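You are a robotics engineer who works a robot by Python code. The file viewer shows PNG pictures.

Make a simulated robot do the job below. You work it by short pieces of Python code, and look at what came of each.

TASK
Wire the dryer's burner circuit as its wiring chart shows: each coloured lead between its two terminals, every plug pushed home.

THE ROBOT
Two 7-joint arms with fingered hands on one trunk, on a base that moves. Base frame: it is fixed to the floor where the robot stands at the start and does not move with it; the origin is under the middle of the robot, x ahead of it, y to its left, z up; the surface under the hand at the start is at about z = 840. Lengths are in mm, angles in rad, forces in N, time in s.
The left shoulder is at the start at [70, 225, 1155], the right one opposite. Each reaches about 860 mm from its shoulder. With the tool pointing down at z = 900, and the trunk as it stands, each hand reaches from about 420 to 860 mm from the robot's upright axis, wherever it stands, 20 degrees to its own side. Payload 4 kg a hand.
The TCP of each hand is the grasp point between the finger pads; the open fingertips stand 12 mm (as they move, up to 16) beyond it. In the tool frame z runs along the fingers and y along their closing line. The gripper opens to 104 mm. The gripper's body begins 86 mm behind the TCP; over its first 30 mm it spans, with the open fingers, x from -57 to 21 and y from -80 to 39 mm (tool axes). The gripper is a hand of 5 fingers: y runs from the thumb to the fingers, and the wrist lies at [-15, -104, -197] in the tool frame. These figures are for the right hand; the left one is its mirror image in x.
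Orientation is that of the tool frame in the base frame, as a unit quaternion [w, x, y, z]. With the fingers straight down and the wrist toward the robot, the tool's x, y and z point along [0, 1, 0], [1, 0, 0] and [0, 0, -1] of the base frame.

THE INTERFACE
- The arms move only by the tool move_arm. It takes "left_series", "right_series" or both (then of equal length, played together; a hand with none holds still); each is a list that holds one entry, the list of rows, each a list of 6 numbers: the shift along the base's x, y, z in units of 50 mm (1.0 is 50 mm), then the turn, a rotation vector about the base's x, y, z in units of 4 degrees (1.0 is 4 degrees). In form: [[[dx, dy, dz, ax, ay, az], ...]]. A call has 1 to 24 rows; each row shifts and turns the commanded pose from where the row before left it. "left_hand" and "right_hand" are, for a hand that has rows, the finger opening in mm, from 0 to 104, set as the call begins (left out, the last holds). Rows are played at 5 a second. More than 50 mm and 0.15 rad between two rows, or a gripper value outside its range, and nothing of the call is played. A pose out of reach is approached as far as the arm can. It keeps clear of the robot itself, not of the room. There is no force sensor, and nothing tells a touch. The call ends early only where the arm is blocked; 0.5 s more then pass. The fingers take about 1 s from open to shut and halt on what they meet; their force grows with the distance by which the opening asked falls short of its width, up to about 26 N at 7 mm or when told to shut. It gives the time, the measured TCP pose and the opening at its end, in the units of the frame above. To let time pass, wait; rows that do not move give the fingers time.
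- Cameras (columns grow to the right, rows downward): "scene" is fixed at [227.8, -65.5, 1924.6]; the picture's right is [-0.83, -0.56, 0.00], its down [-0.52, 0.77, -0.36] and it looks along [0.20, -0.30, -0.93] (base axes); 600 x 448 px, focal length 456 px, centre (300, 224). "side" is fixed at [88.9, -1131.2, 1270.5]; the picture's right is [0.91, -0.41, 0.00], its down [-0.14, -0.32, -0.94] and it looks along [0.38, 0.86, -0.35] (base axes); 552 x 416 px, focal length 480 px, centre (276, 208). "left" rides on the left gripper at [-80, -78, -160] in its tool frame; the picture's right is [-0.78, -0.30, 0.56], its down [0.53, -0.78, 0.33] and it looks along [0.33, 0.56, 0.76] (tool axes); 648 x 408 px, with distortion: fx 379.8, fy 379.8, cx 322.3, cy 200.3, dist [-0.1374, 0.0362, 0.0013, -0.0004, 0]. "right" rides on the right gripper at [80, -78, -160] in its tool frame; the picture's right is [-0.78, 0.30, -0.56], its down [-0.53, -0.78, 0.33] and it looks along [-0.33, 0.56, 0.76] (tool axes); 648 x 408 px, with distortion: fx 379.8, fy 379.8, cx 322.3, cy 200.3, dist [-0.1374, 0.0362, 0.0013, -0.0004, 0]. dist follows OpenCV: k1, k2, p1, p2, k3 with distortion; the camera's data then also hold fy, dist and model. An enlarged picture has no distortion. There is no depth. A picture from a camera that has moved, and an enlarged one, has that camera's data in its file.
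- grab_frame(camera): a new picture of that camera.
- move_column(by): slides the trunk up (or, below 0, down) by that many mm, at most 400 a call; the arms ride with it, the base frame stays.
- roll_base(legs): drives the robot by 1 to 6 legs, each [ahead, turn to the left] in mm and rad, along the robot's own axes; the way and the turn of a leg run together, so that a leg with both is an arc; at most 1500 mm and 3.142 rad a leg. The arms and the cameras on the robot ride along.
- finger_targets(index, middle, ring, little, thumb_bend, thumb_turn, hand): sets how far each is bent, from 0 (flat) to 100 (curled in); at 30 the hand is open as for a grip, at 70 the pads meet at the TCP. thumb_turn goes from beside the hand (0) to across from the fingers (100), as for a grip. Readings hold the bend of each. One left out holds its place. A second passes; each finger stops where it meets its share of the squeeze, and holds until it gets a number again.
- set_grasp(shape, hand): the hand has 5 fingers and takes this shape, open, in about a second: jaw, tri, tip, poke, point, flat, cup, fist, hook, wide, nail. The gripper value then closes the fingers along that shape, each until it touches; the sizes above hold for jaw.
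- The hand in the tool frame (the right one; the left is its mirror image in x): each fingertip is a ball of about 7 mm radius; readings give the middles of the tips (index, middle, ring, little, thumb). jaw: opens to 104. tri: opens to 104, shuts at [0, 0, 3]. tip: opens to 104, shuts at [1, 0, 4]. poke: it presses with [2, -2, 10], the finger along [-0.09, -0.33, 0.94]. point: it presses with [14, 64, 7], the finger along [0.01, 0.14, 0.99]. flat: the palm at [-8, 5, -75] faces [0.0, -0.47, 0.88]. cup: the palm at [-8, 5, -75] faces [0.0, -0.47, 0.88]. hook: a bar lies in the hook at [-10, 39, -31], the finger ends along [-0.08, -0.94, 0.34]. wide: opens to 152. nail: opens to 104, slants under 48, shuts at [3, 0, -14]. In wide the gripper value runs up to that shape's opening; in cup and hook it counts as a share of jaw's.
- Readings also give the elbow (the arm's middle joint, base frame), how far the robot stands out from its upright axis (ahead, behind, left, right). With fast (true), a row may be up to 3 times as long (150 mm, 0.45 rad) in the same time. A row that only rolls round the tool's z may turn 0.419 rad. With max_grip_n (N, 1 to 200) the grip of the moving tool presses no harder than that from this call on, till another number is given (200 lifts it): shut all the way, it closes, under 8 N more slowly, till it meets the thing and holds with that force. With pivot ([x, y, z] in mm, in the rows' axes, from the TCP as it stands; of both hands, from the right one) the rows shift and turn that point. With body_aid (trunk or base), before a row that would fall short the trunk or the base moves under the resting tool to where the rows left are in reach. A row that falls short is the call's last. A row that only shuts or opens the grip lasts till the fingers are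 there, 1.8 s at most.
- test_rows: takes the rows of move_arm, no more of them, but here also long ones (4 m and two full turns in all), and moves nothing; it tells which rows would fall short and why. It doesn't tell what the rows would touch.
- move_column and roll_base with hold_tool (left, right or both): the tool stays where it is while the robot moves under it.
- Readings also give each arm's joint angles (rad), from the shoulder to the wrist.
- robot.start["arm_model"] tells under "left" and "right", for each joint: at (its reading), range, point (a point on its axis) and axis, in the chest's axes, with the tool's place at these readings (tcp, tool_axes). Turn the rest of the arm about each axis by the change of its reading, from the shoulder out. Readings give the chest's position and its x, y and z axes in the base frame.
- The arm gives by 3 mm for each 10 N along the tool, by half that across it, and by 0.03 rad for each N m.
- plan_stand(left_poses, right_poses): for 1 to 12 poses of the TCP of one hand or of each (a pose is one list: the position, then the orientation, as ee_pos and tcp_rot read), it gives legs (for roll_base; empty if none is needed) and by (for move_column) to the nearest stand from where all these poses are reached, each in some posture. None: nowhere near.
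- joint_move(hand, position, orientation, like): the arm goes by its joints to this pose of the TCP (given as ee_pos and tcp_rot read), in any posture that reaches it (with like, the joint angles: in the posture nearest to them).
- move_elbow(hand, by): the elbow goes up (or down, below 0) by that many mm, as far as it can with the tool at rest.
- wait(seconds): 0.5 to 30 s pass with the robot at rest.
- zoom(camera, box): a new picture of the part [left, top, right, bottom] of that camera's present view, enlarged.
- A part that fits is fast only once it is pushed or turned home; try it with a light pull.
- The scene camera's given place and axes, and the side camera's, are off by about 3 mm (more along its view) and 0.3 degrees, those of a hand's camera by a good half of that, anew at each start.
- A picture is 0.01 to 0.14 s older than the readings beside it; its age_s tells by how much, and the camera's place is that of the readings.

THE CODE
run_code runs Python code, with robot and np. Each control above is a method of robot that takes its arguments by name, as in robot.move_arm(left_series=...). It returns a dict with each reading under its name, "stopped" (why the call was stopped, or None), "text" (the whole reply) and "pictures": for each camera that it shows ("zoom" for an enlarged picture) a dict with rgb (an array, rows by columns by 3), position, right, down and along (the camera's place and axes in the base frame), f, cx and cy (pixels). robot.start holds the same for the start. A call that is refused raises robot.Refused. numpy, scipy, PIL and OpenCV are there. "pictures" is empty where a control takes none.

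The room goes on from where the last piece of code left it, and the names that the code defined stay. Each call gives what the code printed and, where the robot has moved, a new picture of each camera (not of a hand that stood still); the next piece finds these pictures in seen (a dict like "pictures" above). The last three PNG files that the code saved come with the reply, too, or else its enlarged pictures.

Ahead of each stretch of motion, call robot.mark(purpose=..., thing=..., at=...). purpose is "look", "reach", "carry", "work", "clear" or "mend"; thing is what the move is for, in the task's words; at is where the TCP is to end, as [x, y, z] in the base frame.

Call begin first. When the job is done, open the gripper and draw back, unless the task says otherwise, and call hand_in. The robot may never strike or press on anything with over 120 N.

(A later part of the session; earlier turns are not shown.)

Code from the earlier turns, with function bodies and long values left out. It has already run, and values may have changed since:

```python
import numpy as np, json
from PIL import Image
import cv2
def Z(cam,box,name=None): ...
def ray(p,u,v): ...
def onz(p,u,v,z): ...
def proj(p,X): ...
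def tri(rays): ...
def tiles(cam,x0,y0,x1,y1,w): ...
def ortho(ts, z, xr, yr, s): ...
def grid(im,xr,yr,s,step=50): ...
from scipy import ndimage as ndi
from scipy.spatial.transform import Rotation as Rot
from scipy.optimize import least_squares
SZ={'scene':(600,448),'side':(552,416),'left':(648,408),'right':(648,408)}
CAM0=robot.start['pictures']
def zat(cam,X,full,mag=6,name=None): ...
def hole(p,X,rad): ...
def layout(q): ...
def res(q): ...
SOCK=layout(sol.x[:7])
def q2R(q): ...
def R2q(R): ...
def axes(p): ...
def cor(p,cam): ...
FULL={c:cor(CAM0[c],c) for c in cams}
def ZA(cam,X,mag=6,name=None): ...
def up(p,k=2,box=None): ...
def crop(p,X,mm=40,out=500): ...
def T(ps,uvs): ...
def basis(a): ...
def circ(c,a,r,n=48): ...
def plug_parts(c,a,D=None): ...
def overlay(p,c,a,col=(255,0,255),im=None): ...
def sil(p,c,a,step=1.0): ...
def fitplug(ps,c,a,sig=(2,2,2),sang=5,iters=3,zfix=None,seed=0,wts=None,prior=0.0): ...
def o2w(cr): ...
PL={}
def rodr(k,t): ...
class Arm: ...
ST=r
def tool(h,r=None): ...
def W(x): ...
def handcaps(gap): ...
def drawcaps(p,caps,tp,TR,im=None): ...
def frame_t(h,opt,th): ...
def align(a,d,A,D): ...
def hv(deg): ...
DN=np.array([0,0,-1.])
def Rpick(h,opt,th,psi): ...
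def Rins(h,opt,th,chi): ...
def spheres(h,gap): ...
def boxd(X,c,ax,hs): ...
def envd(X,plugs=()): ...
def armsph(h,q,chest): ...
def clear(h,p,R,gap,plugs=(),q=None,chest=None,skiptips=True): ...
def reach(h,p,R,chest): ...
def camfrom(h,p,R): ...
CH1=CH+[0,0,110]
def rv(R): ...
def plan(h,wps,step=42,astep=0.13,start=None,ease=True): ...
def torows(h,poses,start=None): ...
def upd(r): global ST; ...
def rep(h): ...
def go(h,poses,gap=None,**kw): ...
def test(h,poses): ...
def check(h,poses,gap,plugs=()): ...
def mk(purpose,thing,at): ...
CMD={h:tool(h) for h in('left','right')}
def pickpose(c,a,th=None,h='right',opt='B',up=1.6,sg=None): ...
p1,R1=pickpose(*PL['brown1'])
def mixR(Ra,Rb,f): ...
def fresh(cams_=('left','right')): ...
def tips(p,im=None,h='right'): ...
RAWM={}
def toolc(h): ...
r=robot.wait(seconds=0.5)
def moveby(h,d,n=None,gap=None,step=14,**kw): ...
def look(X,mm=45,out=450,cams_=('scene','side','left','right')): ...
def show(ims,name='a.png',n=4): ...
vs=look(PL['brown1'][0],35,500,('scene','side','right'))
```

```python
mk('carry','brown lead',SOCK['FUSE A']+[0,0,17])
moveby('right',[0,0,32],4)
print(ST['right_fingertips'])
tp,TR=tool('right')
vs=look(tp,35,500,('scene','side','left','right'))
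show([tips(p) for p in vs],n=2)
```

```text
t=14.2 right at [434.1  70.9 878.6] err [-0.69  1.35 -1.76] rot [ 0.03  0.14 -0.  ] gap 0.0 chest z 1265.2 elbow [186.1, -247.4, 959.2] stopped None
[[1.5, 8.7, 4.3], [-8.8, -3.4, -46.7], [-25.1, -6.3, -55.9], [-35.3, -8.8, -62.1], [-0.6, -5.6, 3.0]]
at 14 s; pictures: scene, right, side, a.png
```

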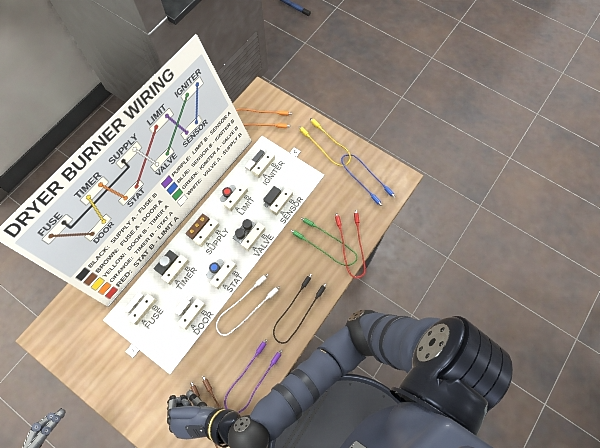

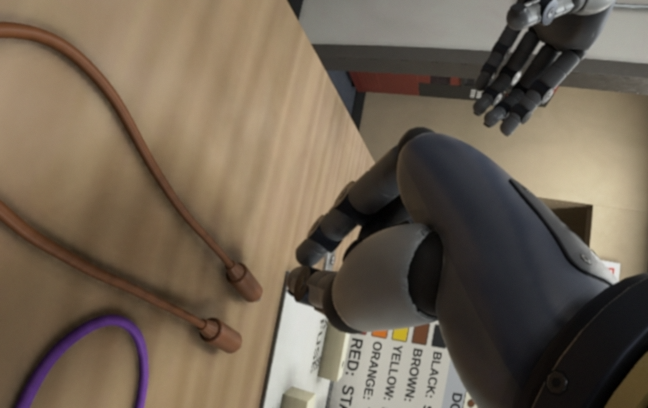

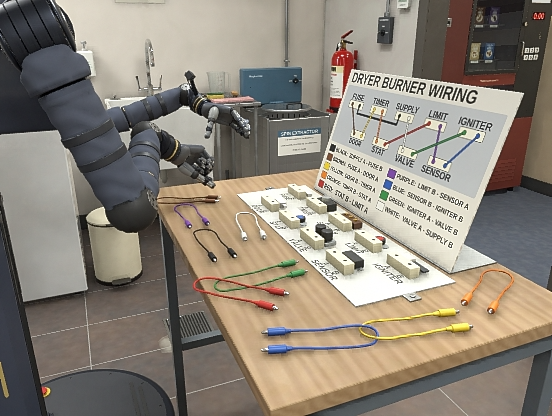

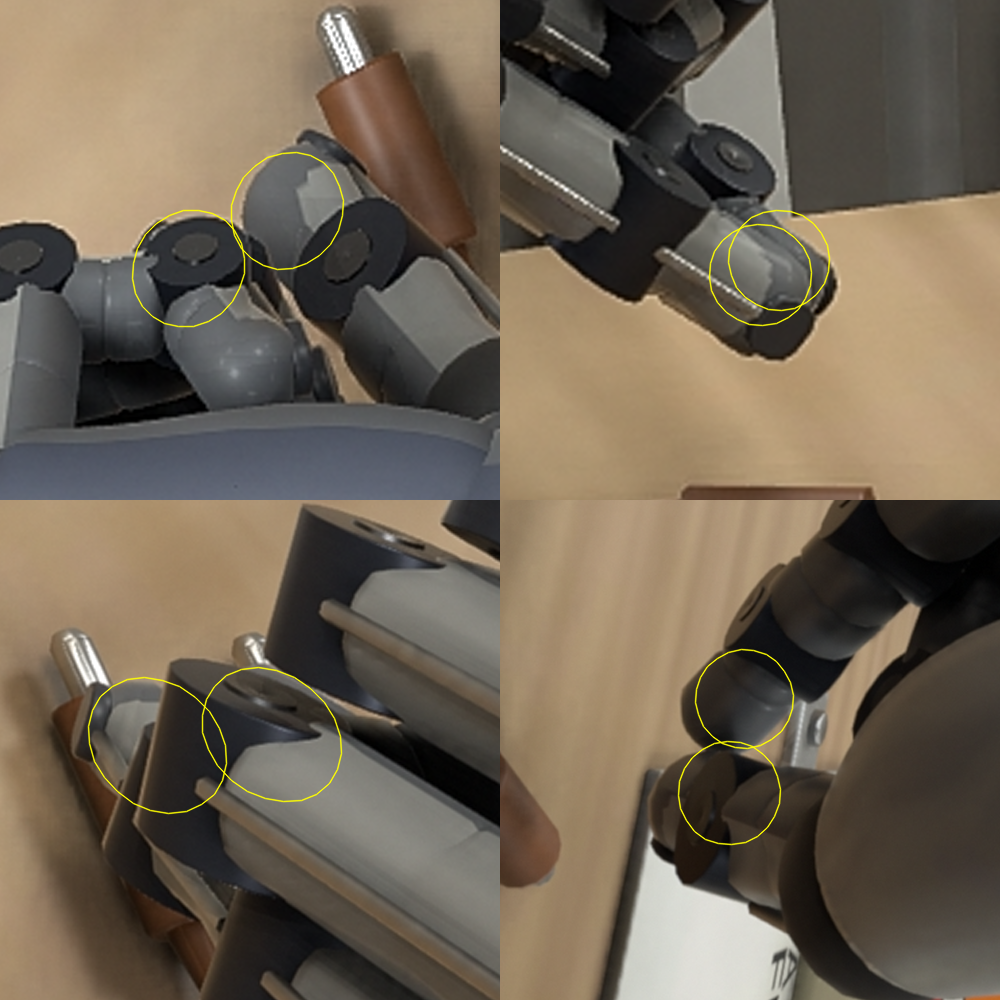

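```python
mk('mend','brown lead',p1)
r=robot.set_grasp(shape='nail',hand='right'); upd(r); print(ST['right_fingertips'],ST['right_bend'])
def findplug(c,a,cams_=('scene','side'),sig=(3,3,.7),sang=8,name='b.png',mm=32,wts=None):
    vs=look(c,mm,300,cams_)
    c,a,s_=fitplug(vs,c,np.array(a,float),sig,sang,wts=wts)
    print('plug',c,'az',round(np.degrees(np.arctan2(a[1],a[0])),1),'el',round(np.degrees(np.arcsin(a[2])),1),'score',round(s_,2))
    if name: show([overlay(p,c,a) for p in vs],name)
    return c,a
moveby('right',[0,0,0],1,gap=24)
print(ST['right_fingertips'],ST['right_bend'])
tp,TR=tool('right')
vs=look(tp+TR@[0,0,-20],45,500,('scene','side','left','right'))
show([tips(p) for p in vs],n=2)
```

```text
[[-0.3, 54.6, 4.0], [-8.9, -3.3, -47.6], [-25.1, -6.3, -55.9], [-35.3, -8.8, -62.1], [0.0, -58.3, 2.3]] [33.0, 93.0, 95.0, 97.0, 33.0, 97.0]
t=17.5 right at [434.2  70.8 878.4] err [-0.59  1.25 -1.96] rot [ 0.03  0.14 -0.  ] gap 22.3 chest z 1265.2 elbow [186.1, -247.4, 959.2] stopped None
[[3.0, 16.8, -13.7], [-9.1, -3.7, -47.8], [-25.1, -6.3, -55.9], [-35.8, -8.1, -61.9], [1.8, -18.9, -14.8]] [72.0, 93.0, 95.0, 97.0, 50.0, 100.0]
at 17 s; pictures: scene, right, side, a.png
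```

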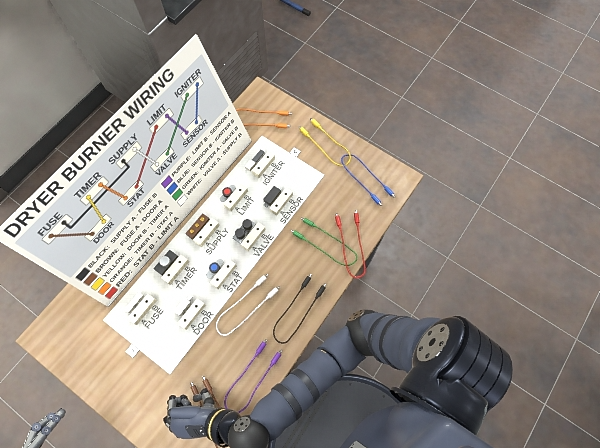

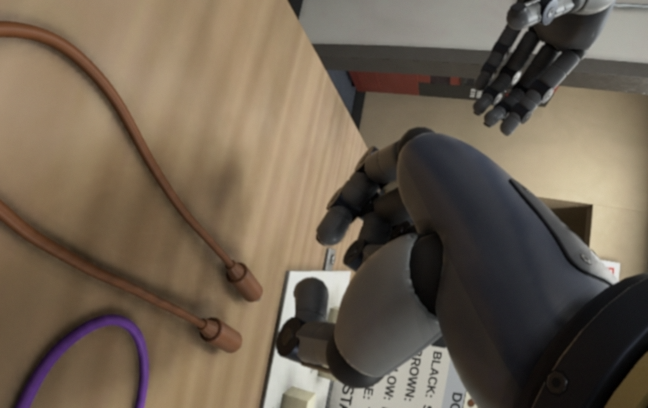

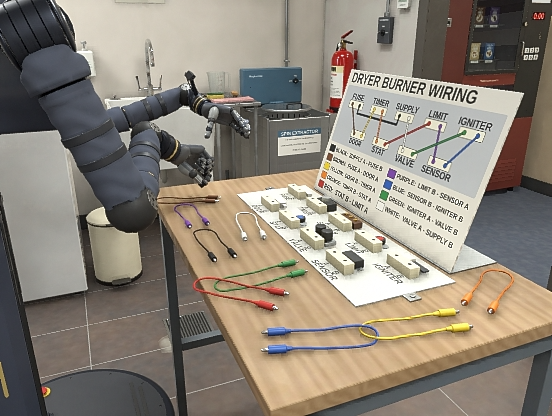

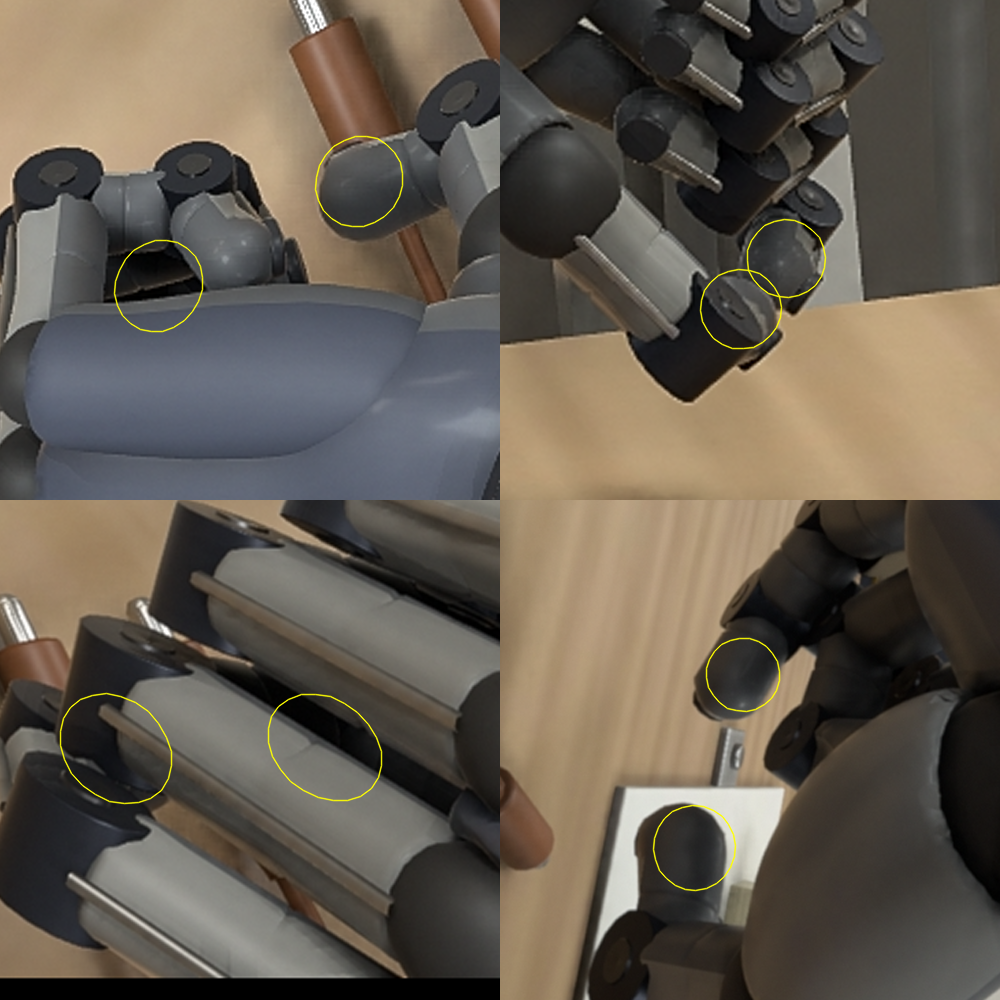

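```python
f=ST['right_fingertips']
Xi=tp+TR@f[0]; Xt=tp+TR@f[4]
a1=look(Xi,16,400,('right','side')); a2=look(Xt,22,400,('right','side','scene'))
ims=[tips(p) for p in a1+a2]
ims=[(255*(i/255.)**0.6).astype(np.uint8) for i in ims]
show(ims,'a.png',3)
xr=(270,520);yr=(-60,200);s=2.5
ts=[cor(p,'scene') for p in tiles('scene',150,350,260,448,100)]
Image.fromarray(grid(ortho(ts,842.75,xr,yr,s),xr,yr,s)).save('b.png')
```

```text
at 17 s; pictures: a.png, b.png
```

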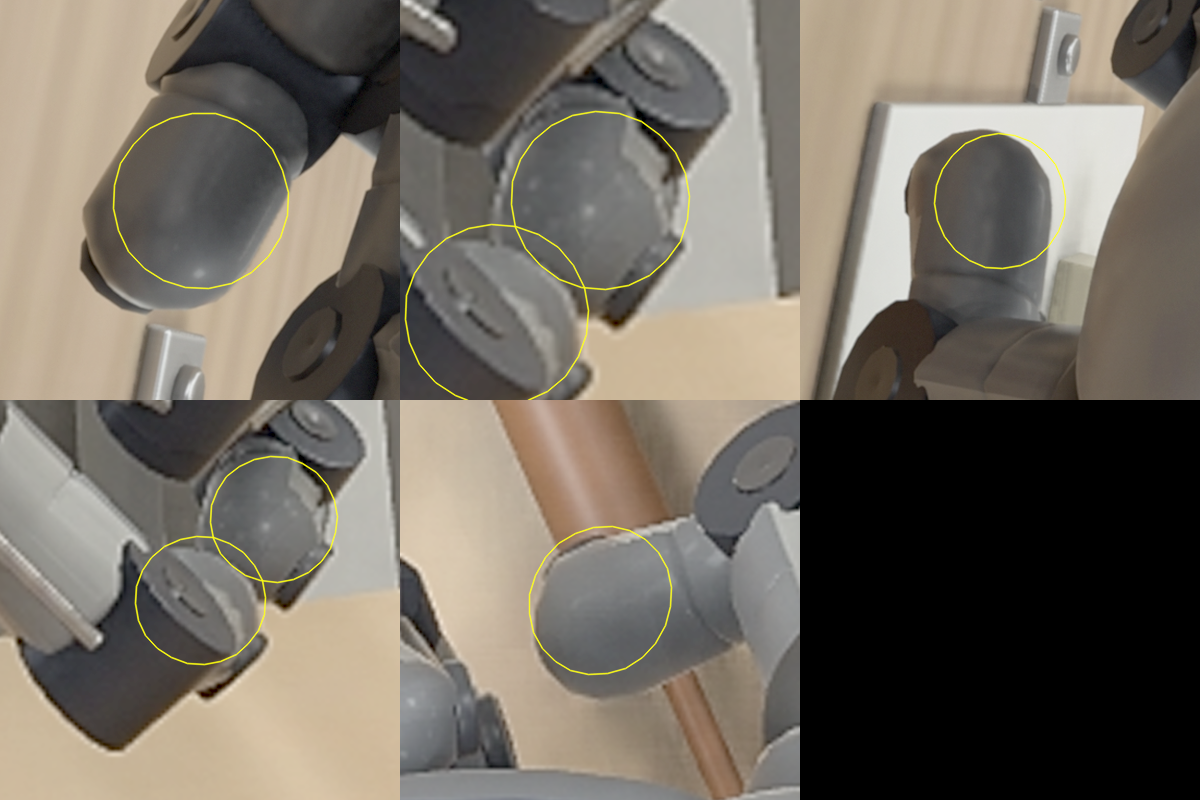

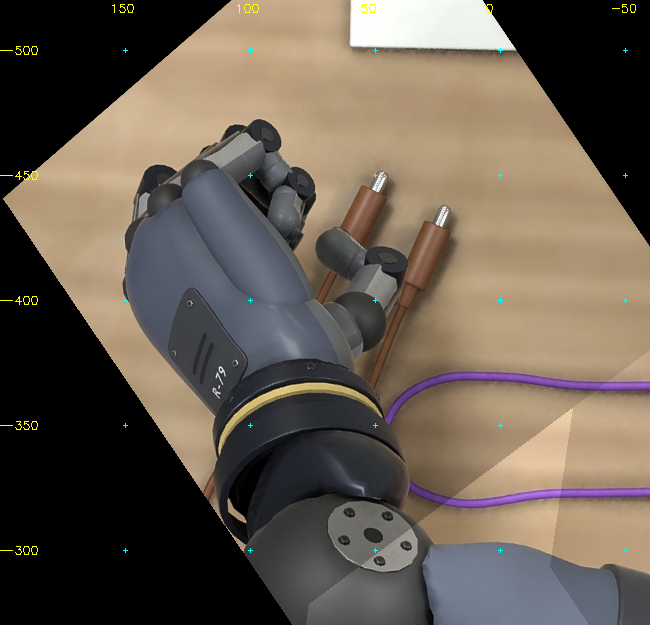

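```python
PL['brown2']=findplug(np.array([419,29,842.75]),hv(-21),name='a.png')
PL['brown1']=findplug(np.array([431,55,842.75]),hv(-28),name='b.png')
c1,a1=PL['brown1'];c2,a2=PL['brown2']; print((c2-c1)@a1,(c2-c1)@np.cross([0,0,1],a1))
```

```text
plug [417.67  30.18 842.95] az -23.7 el -0.3 score 0.27
plug [431.84  56.19 842.62] az -26.8 el -0.0 score 0.25
-0.9025325198686025 -29.60550917109264
at 17 s; pictures: a.png, b.png
```

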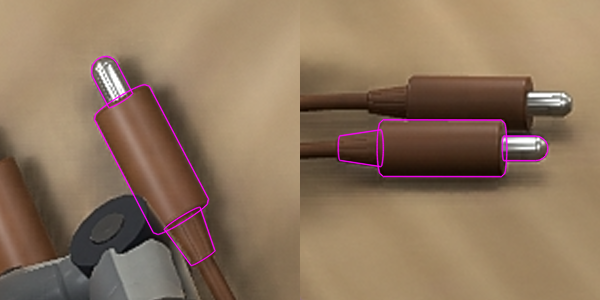

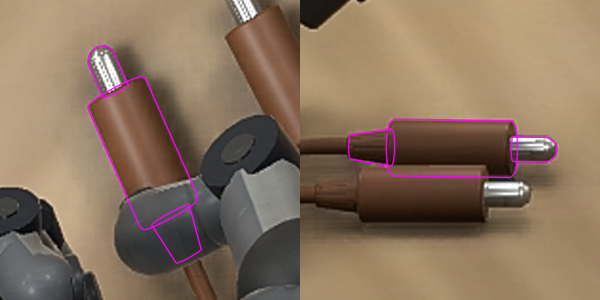

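```python
PINCH=np.array([0.4,0,4.0]); OFFP=np.array([2,-2.2,3.1]); TH=35; SG=-4
def pickpose(c,a,th=None,h='right',opt='B',up=4.0,sg=None):
    psi=np.degrees(np.arctan2(a[1],a[0])); R=Rpick(h,opt,th or TH,psi)
    return np.r_[c[:2],842.75]+a*(SG if sg is None else sg)+[0,0,up]+OFFP-R@PINCH,R
p1,R1=pickpose(*PL['brown1']); yv=R1[:,1]
ps=plan('right',[(p1+[0,0,17],R1),(p1+[0,0,5]+yv*1,R1,6),(p1+[0,0,1.5]+yv*10,R1,5)],step=10,astep=0.06,ease=False)
print(check('right',ps,18),test('right',ps)[:60])
mk('mend','brown lead',ps[-1][0])
upd(robot.set_grasp(shape='tip',hand='right'))
go('right',ps[:3],gap=19); print(ST['right_fingertips'])
go('right',ps[3:]); print(ST['right_fingertips'])
vs=look(PL['brown1'][0],35,500,('scene','side','right'))
show([tips(p) for p in vs])
```

```text
(7, 0.55, {'table': (6.4, 1, 6), 'chart': (278.9, 0, 6), 'blocks': (99.0, 0, 0)}) every row is in reach
right fingertips at the last pose, as 
t=19.7 right at [426.2  57.7 870.2] err [-1.41  0.42  0.63] rot [ 0.03 -0.33  0.05] gap 52.0 chest z 1265.2 elbow [179.0, -268.8, 953.7] stopped None
[[-0.5, 26.5, 4.1], [-9.0, -3.3, -46.3], [-25.1, -6.3, -55.9], [-35.8, -8.1, -61.9], [-0.3, -39.1, 3.0]]
t=21.1 right at [432.4  64.8 854.6] err [ 0.34 -1.3   0.63] rot [-0.02  0.03  0.08] gap 17.9 chest z 1265.2 elbow [174.4, -259.5, 952.5] stopped None
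[[-0.8, 17.1, 4.0], [-9.0, -3.3, -46.3], [-25.1, -6.3, -55.9], [-36.8, -7.9, -61.9], [0.1, -18.5, 3.1]]
at 22 s; pictures: scene, right, side, a.png
```

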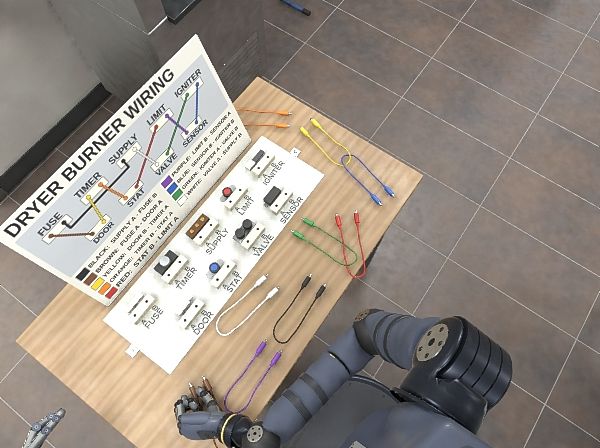

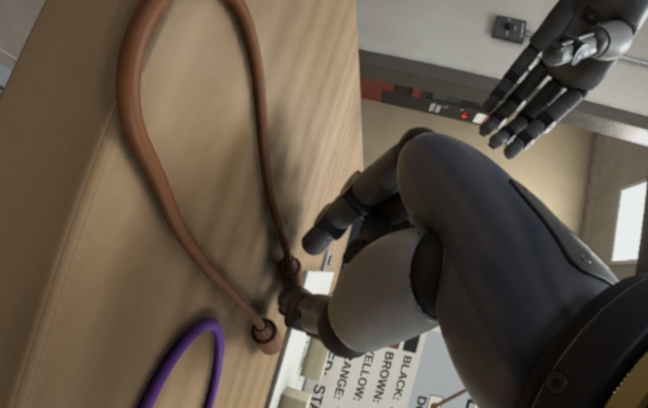

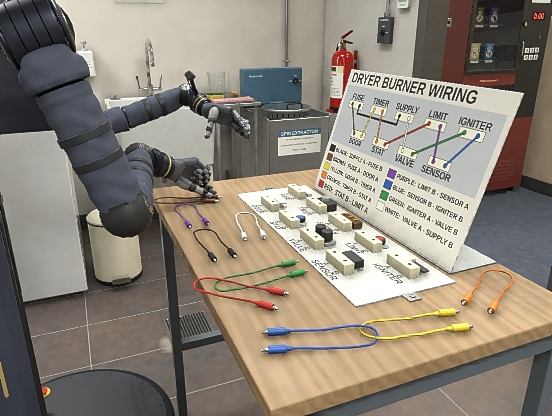

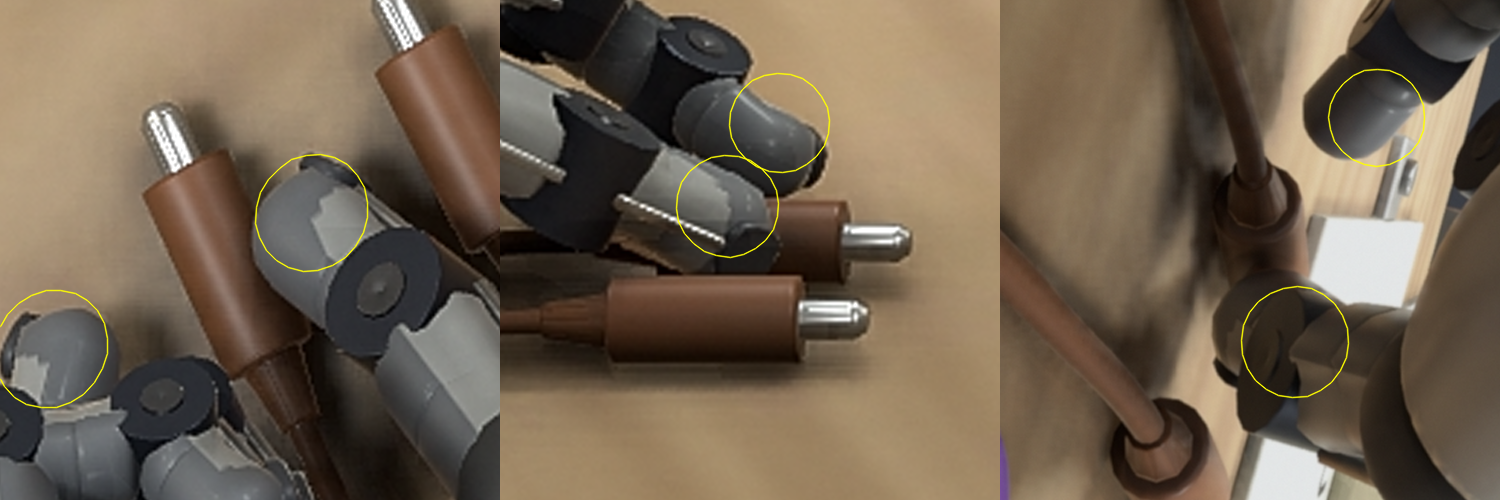

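```python
def fing():
    f=ST['right_fingertips']; print('  tips',f[0],f[4],'gap',ST['right_finger_gap'],'pinchCMD',CMD['right'][0]+CMD['right'][1]@PINCH)
g0=ST['right_finger_gap']
for i,d in enumerate([2.0,1.3,1.2]):
    moveby('right',np.array([0,0,-d])-yv*(1.5 if i==0 else 0),1); fing()
    if ST['right_finger_gap']>g0+0.8: break
vs=look(PL['brown1'][0],30,500,('scene','side','right'))
show([(255*(p['rgb']/255.)**0.7).astype(np.uint8) for p in vs])
```

```text
t=22.2 right at [432.1  64.7 851.2] err [ 0.72 -0.06 -0.77] rot [ 0.1  -0.1   0.04] gap 18.4 chest z 1265.2 elbow [172.9, -259.2, 953.7] stopped None
  tips [-0.8, 17.1, 4.0] [0.1, -18.5, 3.1] gap 18.4 pinchCMD [434.1   63.38 849.35]
t=22.7 right at [430.4  63.1 850.5] err [-0.98 -1.66 -0.17] rot [ 0.1  -0.1   0.04] gap 18.4 chest z 1265.2 elbow [174.3, -260.0, 955.5] stopped None
  tips [-0.8, 17.1, 4.0] [0.1, -18.5, 3.1] gap 18.4 pinchCMD [434.1   63.38 848.05]
t=23.2 right at [432.1  65.6 850.9] err [0.72 0.84 1.43] rot [-0.02  0.03  0.08] gap 18.3 chest z 1265.2 elbow [171.7, -263.4, 955.5] stopped None
  tips [-0.8, 17.1, 4.0] [0.1, -18.5, 3.1] gap 18.3 pinchCMD [434.1   63.38 846.85]
at 23 s; pictures: scene, right, side, a.png
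```

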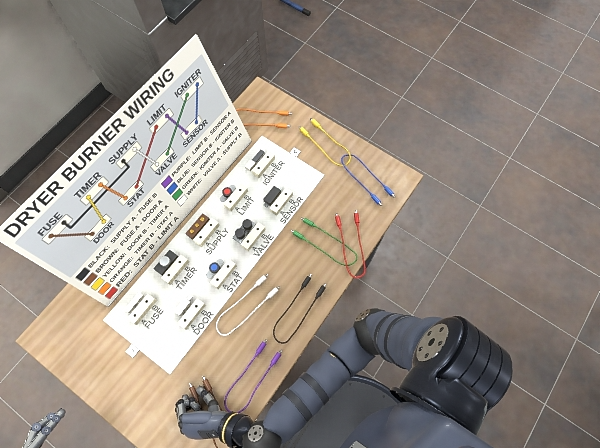

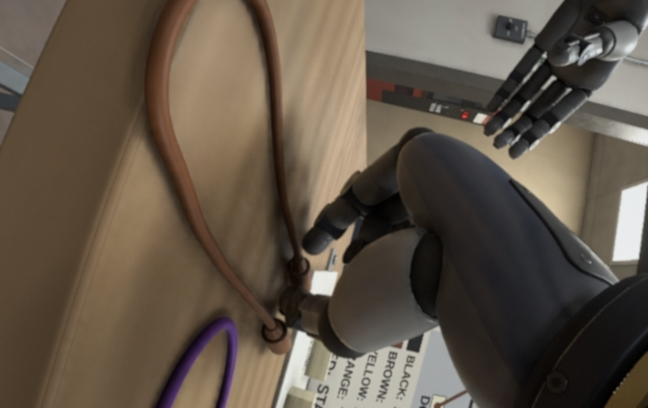

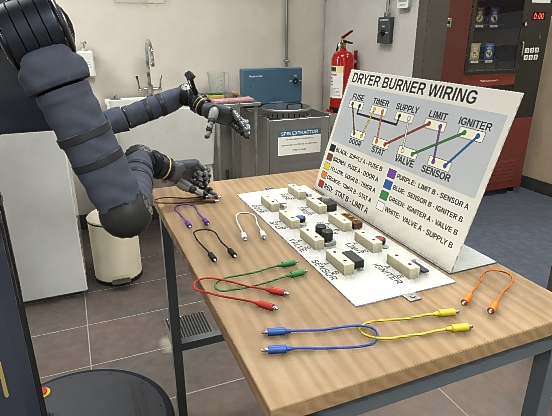

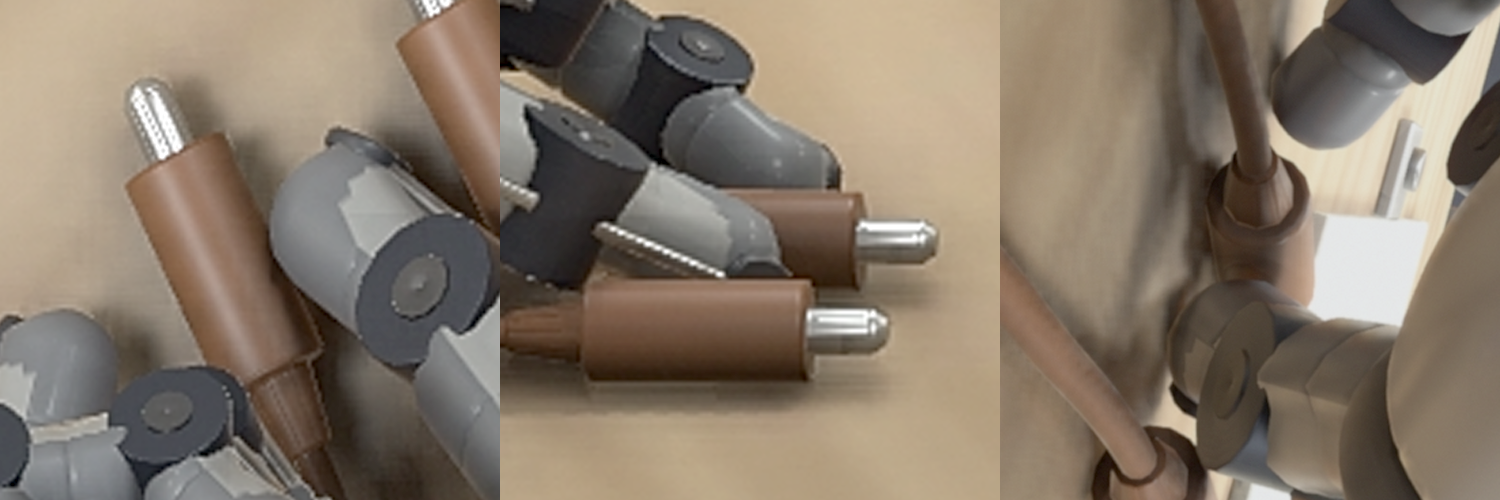

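```python
moveby('right',[0,0,-0.5],1); fing()
moveby('right',[0,0,0],1,gap=0,max_grip_n=5); fing()
vs=look(PL['brown1'][0],30,500,('scene','side','right'))
show([(255*(p['rgb']/255.)**0.7).astype(np.uint8) for p in vs])
```

```text
t=23.7 right at [431.8  65.4 850.6] err [0.42 0.64 1.63] rot [-0.01 -0.13 -0.03] gap 18.3 chest z 1265.2 elbow [172.9, -260.8, 952.6] stopped None
  tips [-0.8, 17.1, 4.0] [0.1, -18.5, 3.1] gap 18.3 pinchCMD [434.1   63.38 846.35]
t=24.4 right at [432.   64.8 851.3] err [0.62 0.04 2.33] rot [ 0.09 -0.15  0.02] gap 3.9 chest z 1265.2 elbow [172.9, -260.8, 952.6] stopped None
  tips [1.4, 11.7, 4.6] [-0.5, -13.2, 3.7] gap 3.9 pinchCMD [434.1   63.38 846.35]
at 24 s; pictures: scene, right, side, a.png
```

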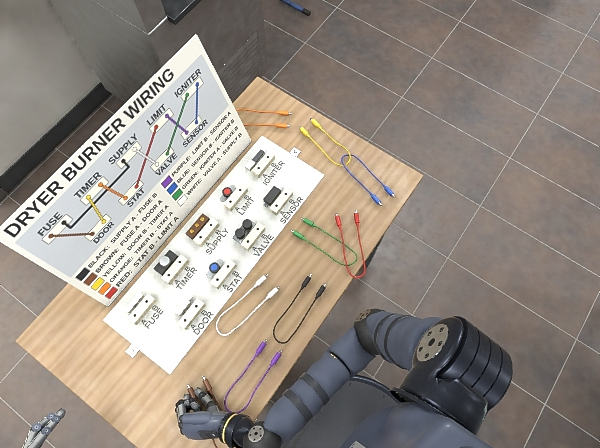

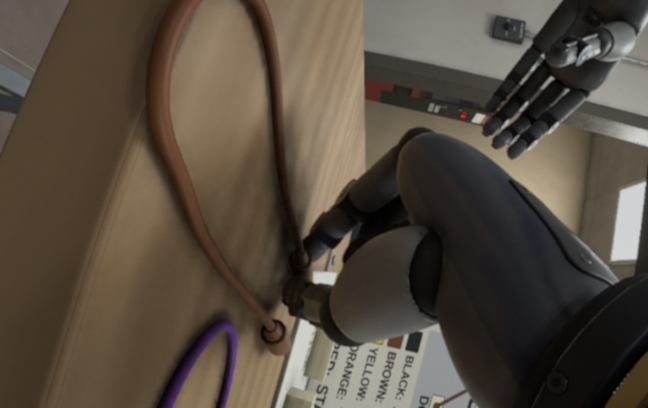

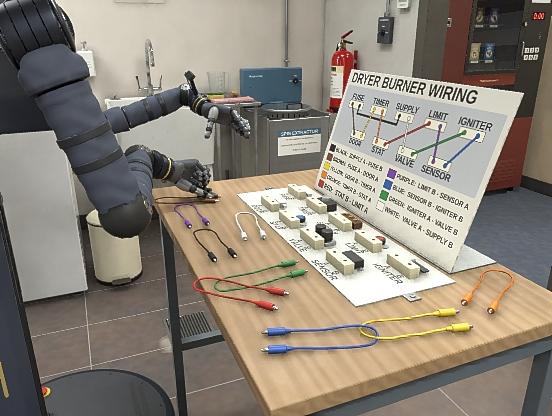

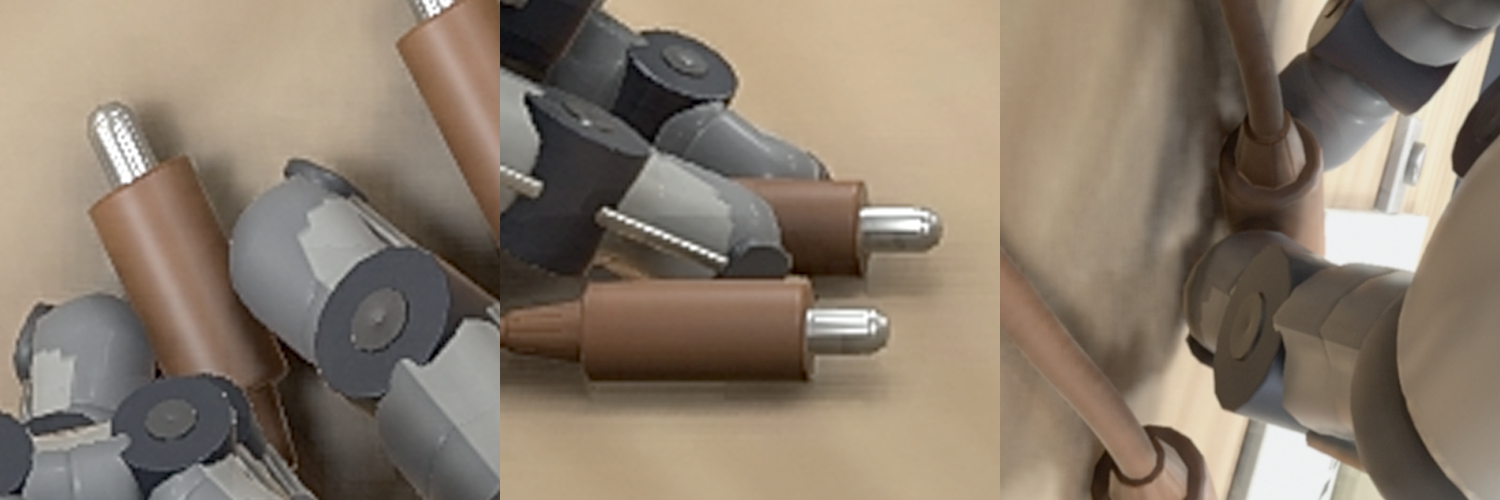

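```python
mk('carry','brown lead',SOCK['FUSE A']+[0,0,17])
moveby('right',[0,0,40],5); fing()
def pinch(): return CMD['right'][0]+CMD['right'][1]@PINCH-OFFP
def held(th=None):
    a=CMD['right'][1]@frame_t('right','B',th or TH)[0]; return pinch()-a*SG,a
c,a=held(); print(c,a)
c,a=findplug(c,a,('scene','side'),(2,2,2),6,'a.png')
```

```text
t=25.7 right at [430.7  64.9 887.3] err [-0.68  0.14 -1.67] rot [-0.05 -0.07  0.09] gap 3.5 chest z 1264.8 elbow [186.2, -257.8, 955.9] stopped None
  tips [1.5, 9.7, 4.8] [0.5, -12.5, 2.9] gap 3.5 pinchCMD [434.1   63.38 886.35]
[435.67  63.78 883.25] [ 0.89 -0.45  0.  ]
plug [434.5   63.36 879.76] az -26.8 el 1.5 score 0.27
at 26 s; pictures: scene, right, side, a.png
```

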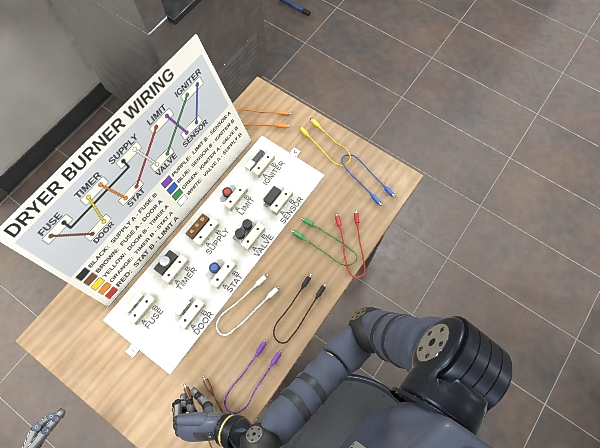

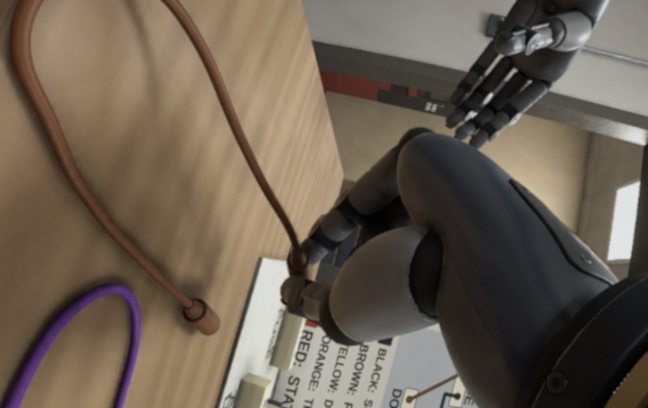

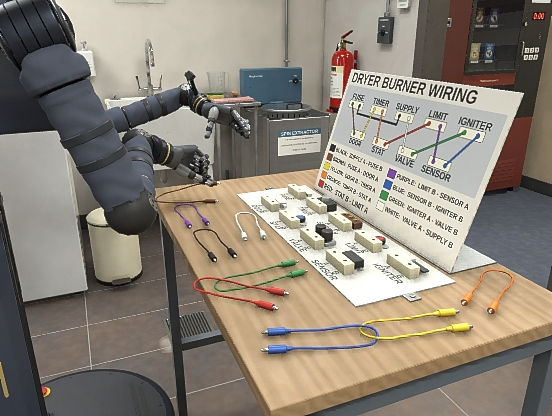

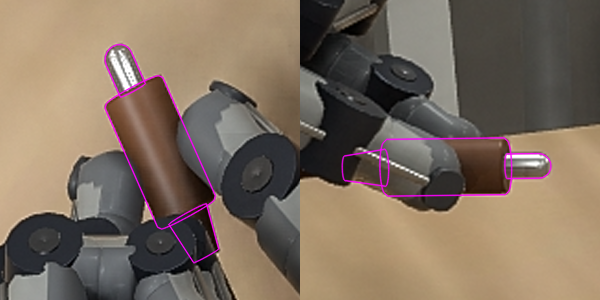

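```python
def rz(): 
    p=Z('right',[250,222,358,290]); return (255*(p['rgb']/255.)**0.6).astype(np.uint8)
i1=rz(); upd(robot.wait(seconds=1.5)); fing(); i2=rz()
show([i1,i2],'a.png')
c,a=findplug(c,a,('scene','side'),(1,1,1),3,None)
def sethand(c,a):
    global INH
    p,R=CMD['right']; INH=(R.T@(c-p),R.T@a); print('in hand',INH[0],INH[1],'theta',round(np.degrees(np.arctan2(-INH[1][0],INH[1][2])),1))
sethand(c,a)
def inspose(sock,chi,hgt):
    """pin tip hgt above the socket's face"""
    ct,at=INH; d=frame_t('right','B',TH)[1]; d=d-at*(d@at); d/=np.linalg.norm(d)
    R=align(at,d,DN,hv(chi)); return SOCK[sock]+[0,0,hgt+22.3]-R@ct,R
for chi in(40,60,80,100):
    p,R=inspose('FUSE A',chi,-9.3); b=reach('right',p,R,CH1)
    print(chi,None if b is None else round(b[0],2),clear('right',p,R,24,(),None if b is None else b[1],CH1),'turn',np.degrees(np.linalg.norm(rv(R@CMD['right'][1].T))).round())
```

```text
tips [1.5, 9.7, 4.8] [-0.3, -12.1, 2.6] gap 3.5 pinchCMD [434.1   63.38 886.35]
plug [434.61  63.41 879.66] az -26.4 el 1.2 score 0.27
in hand [5.63 0.26 8.2 ] [-0.59  0.01  0.81] theta 36.2
40 0.45 {'table': (40.4, 14), 'chart': (65.1, 1), 'blocks': (12.6, 1)} turn 135.0
60 0.59 {'table': (40.4, 14), 'chart': (56.2, 1), 'blocks': (12.6, 1)} turn 123.0
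80 0.67 {'table': (40.4, 14), 'chart': (48.4, 2), 'blocks': (12.6, 1)} turn 112.0
100 0.68 {'table': (40.4, 14), 'chart': (39.0, 14), 'blocks': (12.6, 1)} turn 103.0
at 27 s; pictures: scene, side, a.png
```

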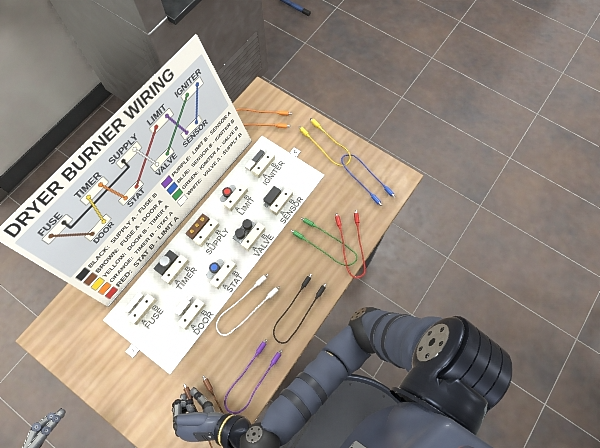

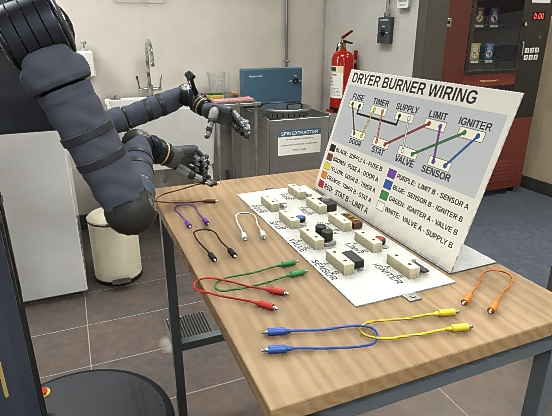

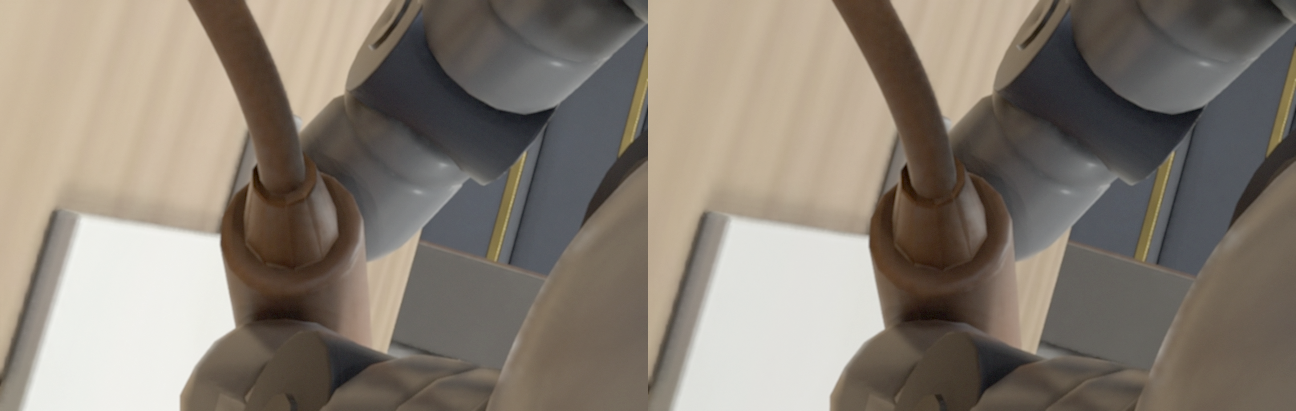

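```python
def sethand(c,a):
    global INH
    p,R=CMD['right']; INH=(R.T@(c+OFFP-p),R.T@a); print('in hand',INH[0],INH[1],'theta',round(np.degrees(np.arctan2(-INH[1][0],INH[1][2])),1))
sethand(c,a)
def inspose(sock,chi,hgt):
    ct,at=INH; d=frame_t('right','B',TH)[1]; d=d-at*(d@at); d/=np.linalg.norm(d)
    R=align(at,d,DN,hv(chi)); return SOCK[sock]+[0,0,hgt+22.3]+OFFP-R@ct,R
def held():
    p,R=CMD['right']; return p+R@INH[0]-OFFP,R@INH[1]
p2,R2=inspose('FUSE A',90,7); p0,R0=CMD['right']
ps=plan('right',[(p0*0.55+p2*0.45+[0,10,28],mixR(R0,R2,0.5)),(p2+[-12,0,14],mixR(R0,R2,0.95)),(p2,R2,10)],step=30,astep=0.12)
print(check('right',ps,14)); t=test('right',ps); print(t[:200])
if t.startswith('every'):
    mk('carry','brown lead',p2); go('right',ps); fing()
    c,a=held(); print(c,a)
    vs=look(c,35,400); show([overlay(p,c,a) for p in vs])
```

```text
in hand [ 1.49 -0.8   8.7 ] [-0.59  0.01  0.81] theta 36.2
(19, 0.49, {'table': (44.4, 1, 0), 'chart': (48.9, 8, 18), 'blocks': (34.1, 13, 18)})
every row is in reach
right fingertips at the last pose, as now bent (base frame): [[660.0, -2.0, 898.0], [647.0, -45.0, 940.0], [644.0, -62.0, 936.0], [643.0, -74.0, 935.0], [638.0, -4.0, 900.0]]
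t=31.7 right at [649.1  -5.5 903. ] err [-1.43 -0.19  1.33] rot [-0.35 -0.04 -0.39] gap 4.2 chest z 1265.2 elbow [278.9, -286.7, 1016.4] stopped None
  tips [1.5, 9.7, 4.8] [-0.3, -12.1, 2.6] gap 4.2 pinchCMD [650.51  -2.63 898.68]
[647.68   3.23 892.44] [ 0. -0. -1.]
at 32 s; pictures: scene, right, side, a.png
```

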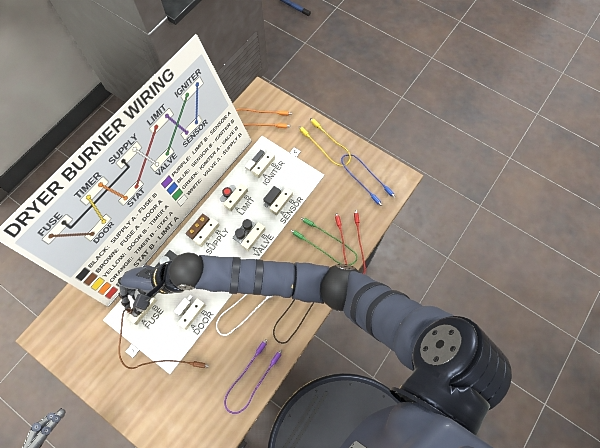

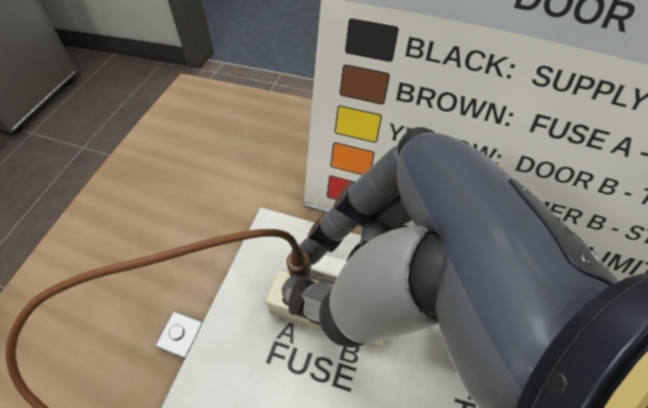

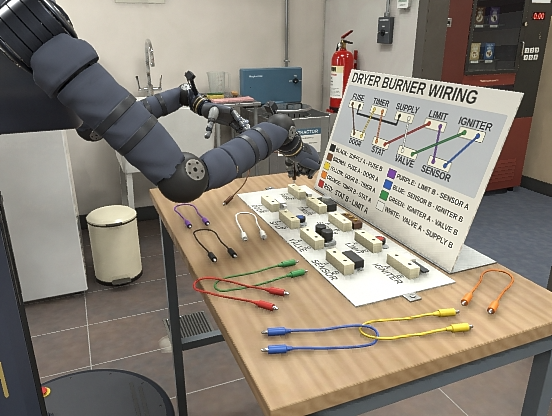

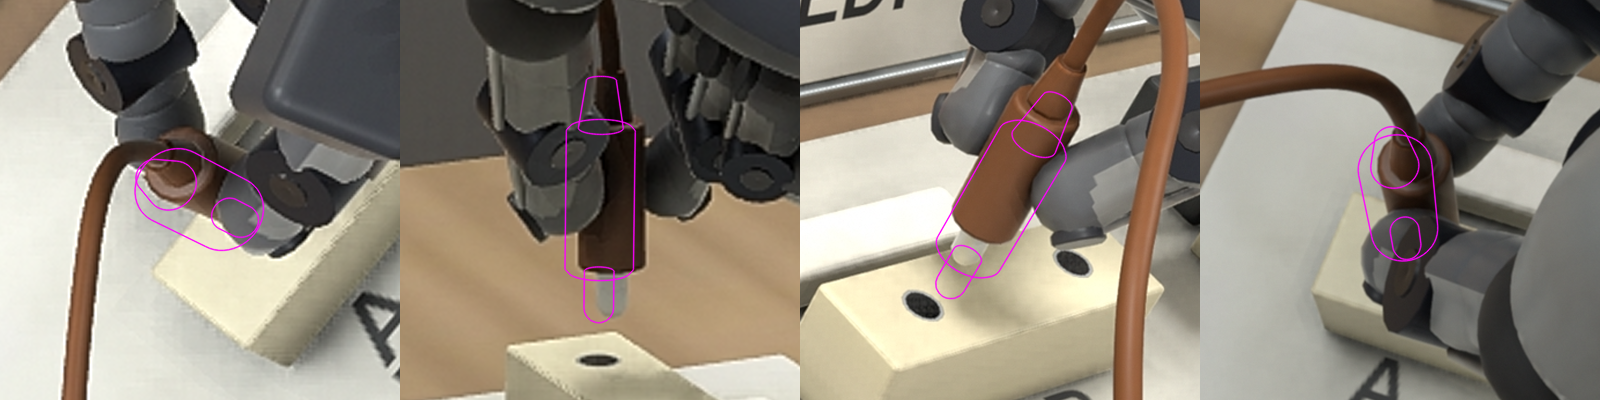

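```python
FILLED=[]
def hole2(p,X,rad=6):
    g=p['rgb'].astype(float).mean(2); u,v=proj(p,X); H_,W_=g.shape
    E=proj(p,circ(X,np.array([0,0,1.]),3.0,32)); area=cv2.contourArea(E.astype(np.float32)); sc=p['f']/((X-p['position'])@p['along'])
    if not(0<u<W_ and 0<v<H_): return None
    r=int((rad+5)*sc); x0,y0=max(0,int(u)-r),max(0,int(v)-r); s=g[y0:int(v)+r,x0:int(u)+r]
    hi=np.percentile(s,80); th=0.52*hi
    lab,n=ndi.label(s<th); best=None
    for i in range(1,n+1):
        k=lab==i; a=k.sum()
        if not 0.62*area<a<1.45*area: continue
        cy,cx=ndi.center_of_mass(k); m=np.zeros(s.shape,np.uint8)
        cv2.fillPoly(m,[np.round((E-[u,v]+[cx,cy])*16).astype(np.int32)],1,8,4)
        iou=(k&(m>0)).sum()/(k|(m>0)).sum()
        if iou<0.62: continue
        e=np.hypot(cx+x0+.5-u,cy+y0+.5-v)
        if e<rad*sc and(best is None or e<best[0]): best=(e,cx+x0+.5,cy+y0+.5,iou)
    return best
POSE={}
def setpose(p,cam):
    if cam in POSE:
        p=dict(p); p['position']=POSE[cam][0].copy(); p['right'],p['down'],p['along']=POSE[cam][1].T
    return p
def ZA(cam,X,mag=6,name=None): return setpose(cor(zat(cam,np.array(X,float),setpose(FULL[cam],cam),mag,name),cam),cam)
def calib(cam,keep=True,rad=7,quiet=False):
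    fresh([cam])
    if not keep: POSE.pop(cam,None)
    f=setpose(FULL[cam],cam); obs=[]
    for n in ['FUSE','TIMER','SUPPLY','LIMIT','IGNITER','DOOR','STAT','VALVE','SENSOR']:
        ks=[n+t for t in(' A',' B') if n+t not in FILLED]
        if not ks: continue
        X=np.mean([SOCK[k] for k in ks],0); w=X-f['position']; d=w@f['along']
        if d<50 or d/np.linalg.norm(w)<0.7: continue
        u,v=proj(f,X)
        if not(0<u<648 and 0<v<408): continue
        p=ZA(cam,X,float(np.clip(408*d/380/75,1.5,6)))
        for k in ks:
            b=hole2(p,SOCK[k],rad)
            if b: obs.append((k,axes(p).T@ray(p,b[1],b[2])[1]))
    o0,A0=f['position'],axes(f); known=cam in POSE
    def rs(e):
        A=Rot.from_rotvec(np.radians(e[3:])).as_matrix()@A0
        return np.concatenate([e[:3]/(1 if known else 3),e[3:]/(0.15 if known else 0.5)]+[np.cross(SOCK[k]-o0-e[:3],A@d)/0.1 for k,d in obs])
    s=least_squares(rs,np.zeros(6),loss='soft_l1',f_scale=2); e=s.x
    POSE[cam]=(o0+e[:3],Rot.from_rotvec(np.radians(e[3:])).as_matrix()@A0)
    if not quiet: print('calib',cam,len(obs),'holes',e,'res',round(float(np.abs(s.fun[6:]).max()*.1),2) if obs else None)
calib('left',False)
def measure(sock,cams_=('side','left','scene'),sig=(2.5,2.5,2.5),sang=4,init=None,name='a.png',wts=None):
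    c,a=init or held(); vs=look(c-[0,0,6],34,400,cams_)
    c,a,s_=fitplug(vs,c,a,sig,sang,wts=wts)
    tip=c+a*22.3; print('tip-socket',tip-SOCK[sock],'lean deg (tip toward x,y)',np.degrees(a[:2]),'score',round(s_,2))
    ims=[]
    for p in vs:
        im=overlay(p,c,a,im=(255*(p['rgb']/255.)**0.8).astype(np.uint8))
        cv2.polylines(im,[np.round((proj(p,circ(SOCK[sock],DN,3.0,24))-.5)*16).astype(np.int32)],True,(0,255,255),1,cv2.LINE_AA,4); ims.append(im)
    show(ims,name); return c,a
c,a=measure('FUSE A')
```

```text
calib left 17 holes [-0.3  -2.83 -5.18 -0.08 -0.04 -0.1 ] res 0.07
tip-socket [ 0.32 -4.57  9.11] lean deg (tip toward x,y) [-0.07 -1.61] score 0.29
at 32 s; pictures: a.png
```

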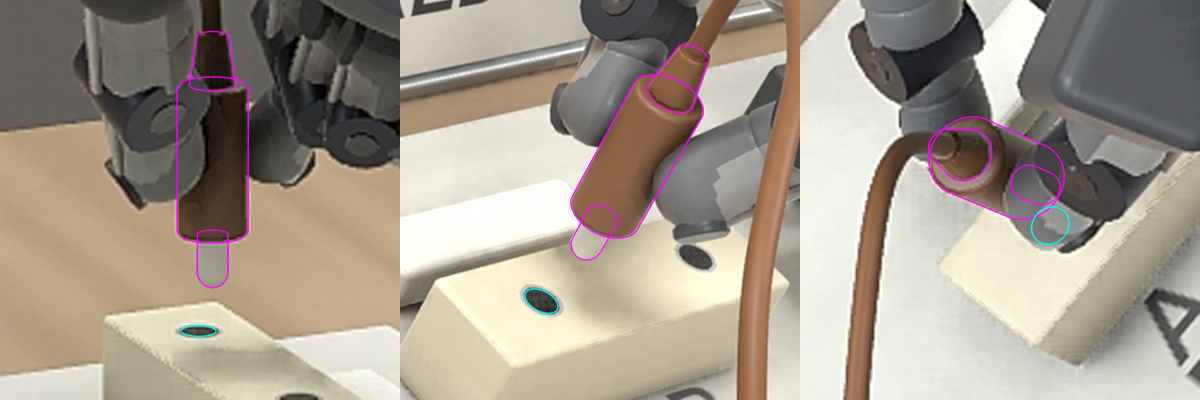

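```python
def corrpose(sock,c,a,hgt,gain=1.0):
    p,R=CMD['right']; tip=c+a*22.3; Q=Rot.from_rotvec(np.cross(a,DN)*gain).as_matrix()
    return SOCK[sock]+[0,0,hgt]+Q@(p-OFFP-tip)+OFFP,Q@R
sethand(c,a)
p,R=corrpose('FUSE A',c,a,2.0)
go('right',plan('right',[(p,R)],step=5,ease=False)); fing()
calib('left'); c,a=measure('FUSE A',sig=(1.5,1.5,1.5),sang=2)
```

```text
in hand [-0.45 -0.47  4.67] [-0.61  0.01  0.79] theta 37.8
t=32.6 right at [648.9  -2.5 895.4] err [-1.28 -1.02  0.9 ] rot [ 0.2  -0.01  0.01] gap 4.2 chest z 1265.2 elbow [275.3, -284.4, 1012.3] stopped None
  tips [1.5, 9.7, 4.8] [-0.3, -12.1, 2.6] gap 4.2 pinchCMD [650.16   1.29 891.59]
calib left 14 holes [ 0.07  0.27  0.59  0.03  0.01 -0.  ] res 0.33
tip-socket [0.14 0.59 1.4 ] lean deg (tip toward x,y) [0.14 0.45] score 0.3
at 33 s; pictures: scene, right, side, a.png
```

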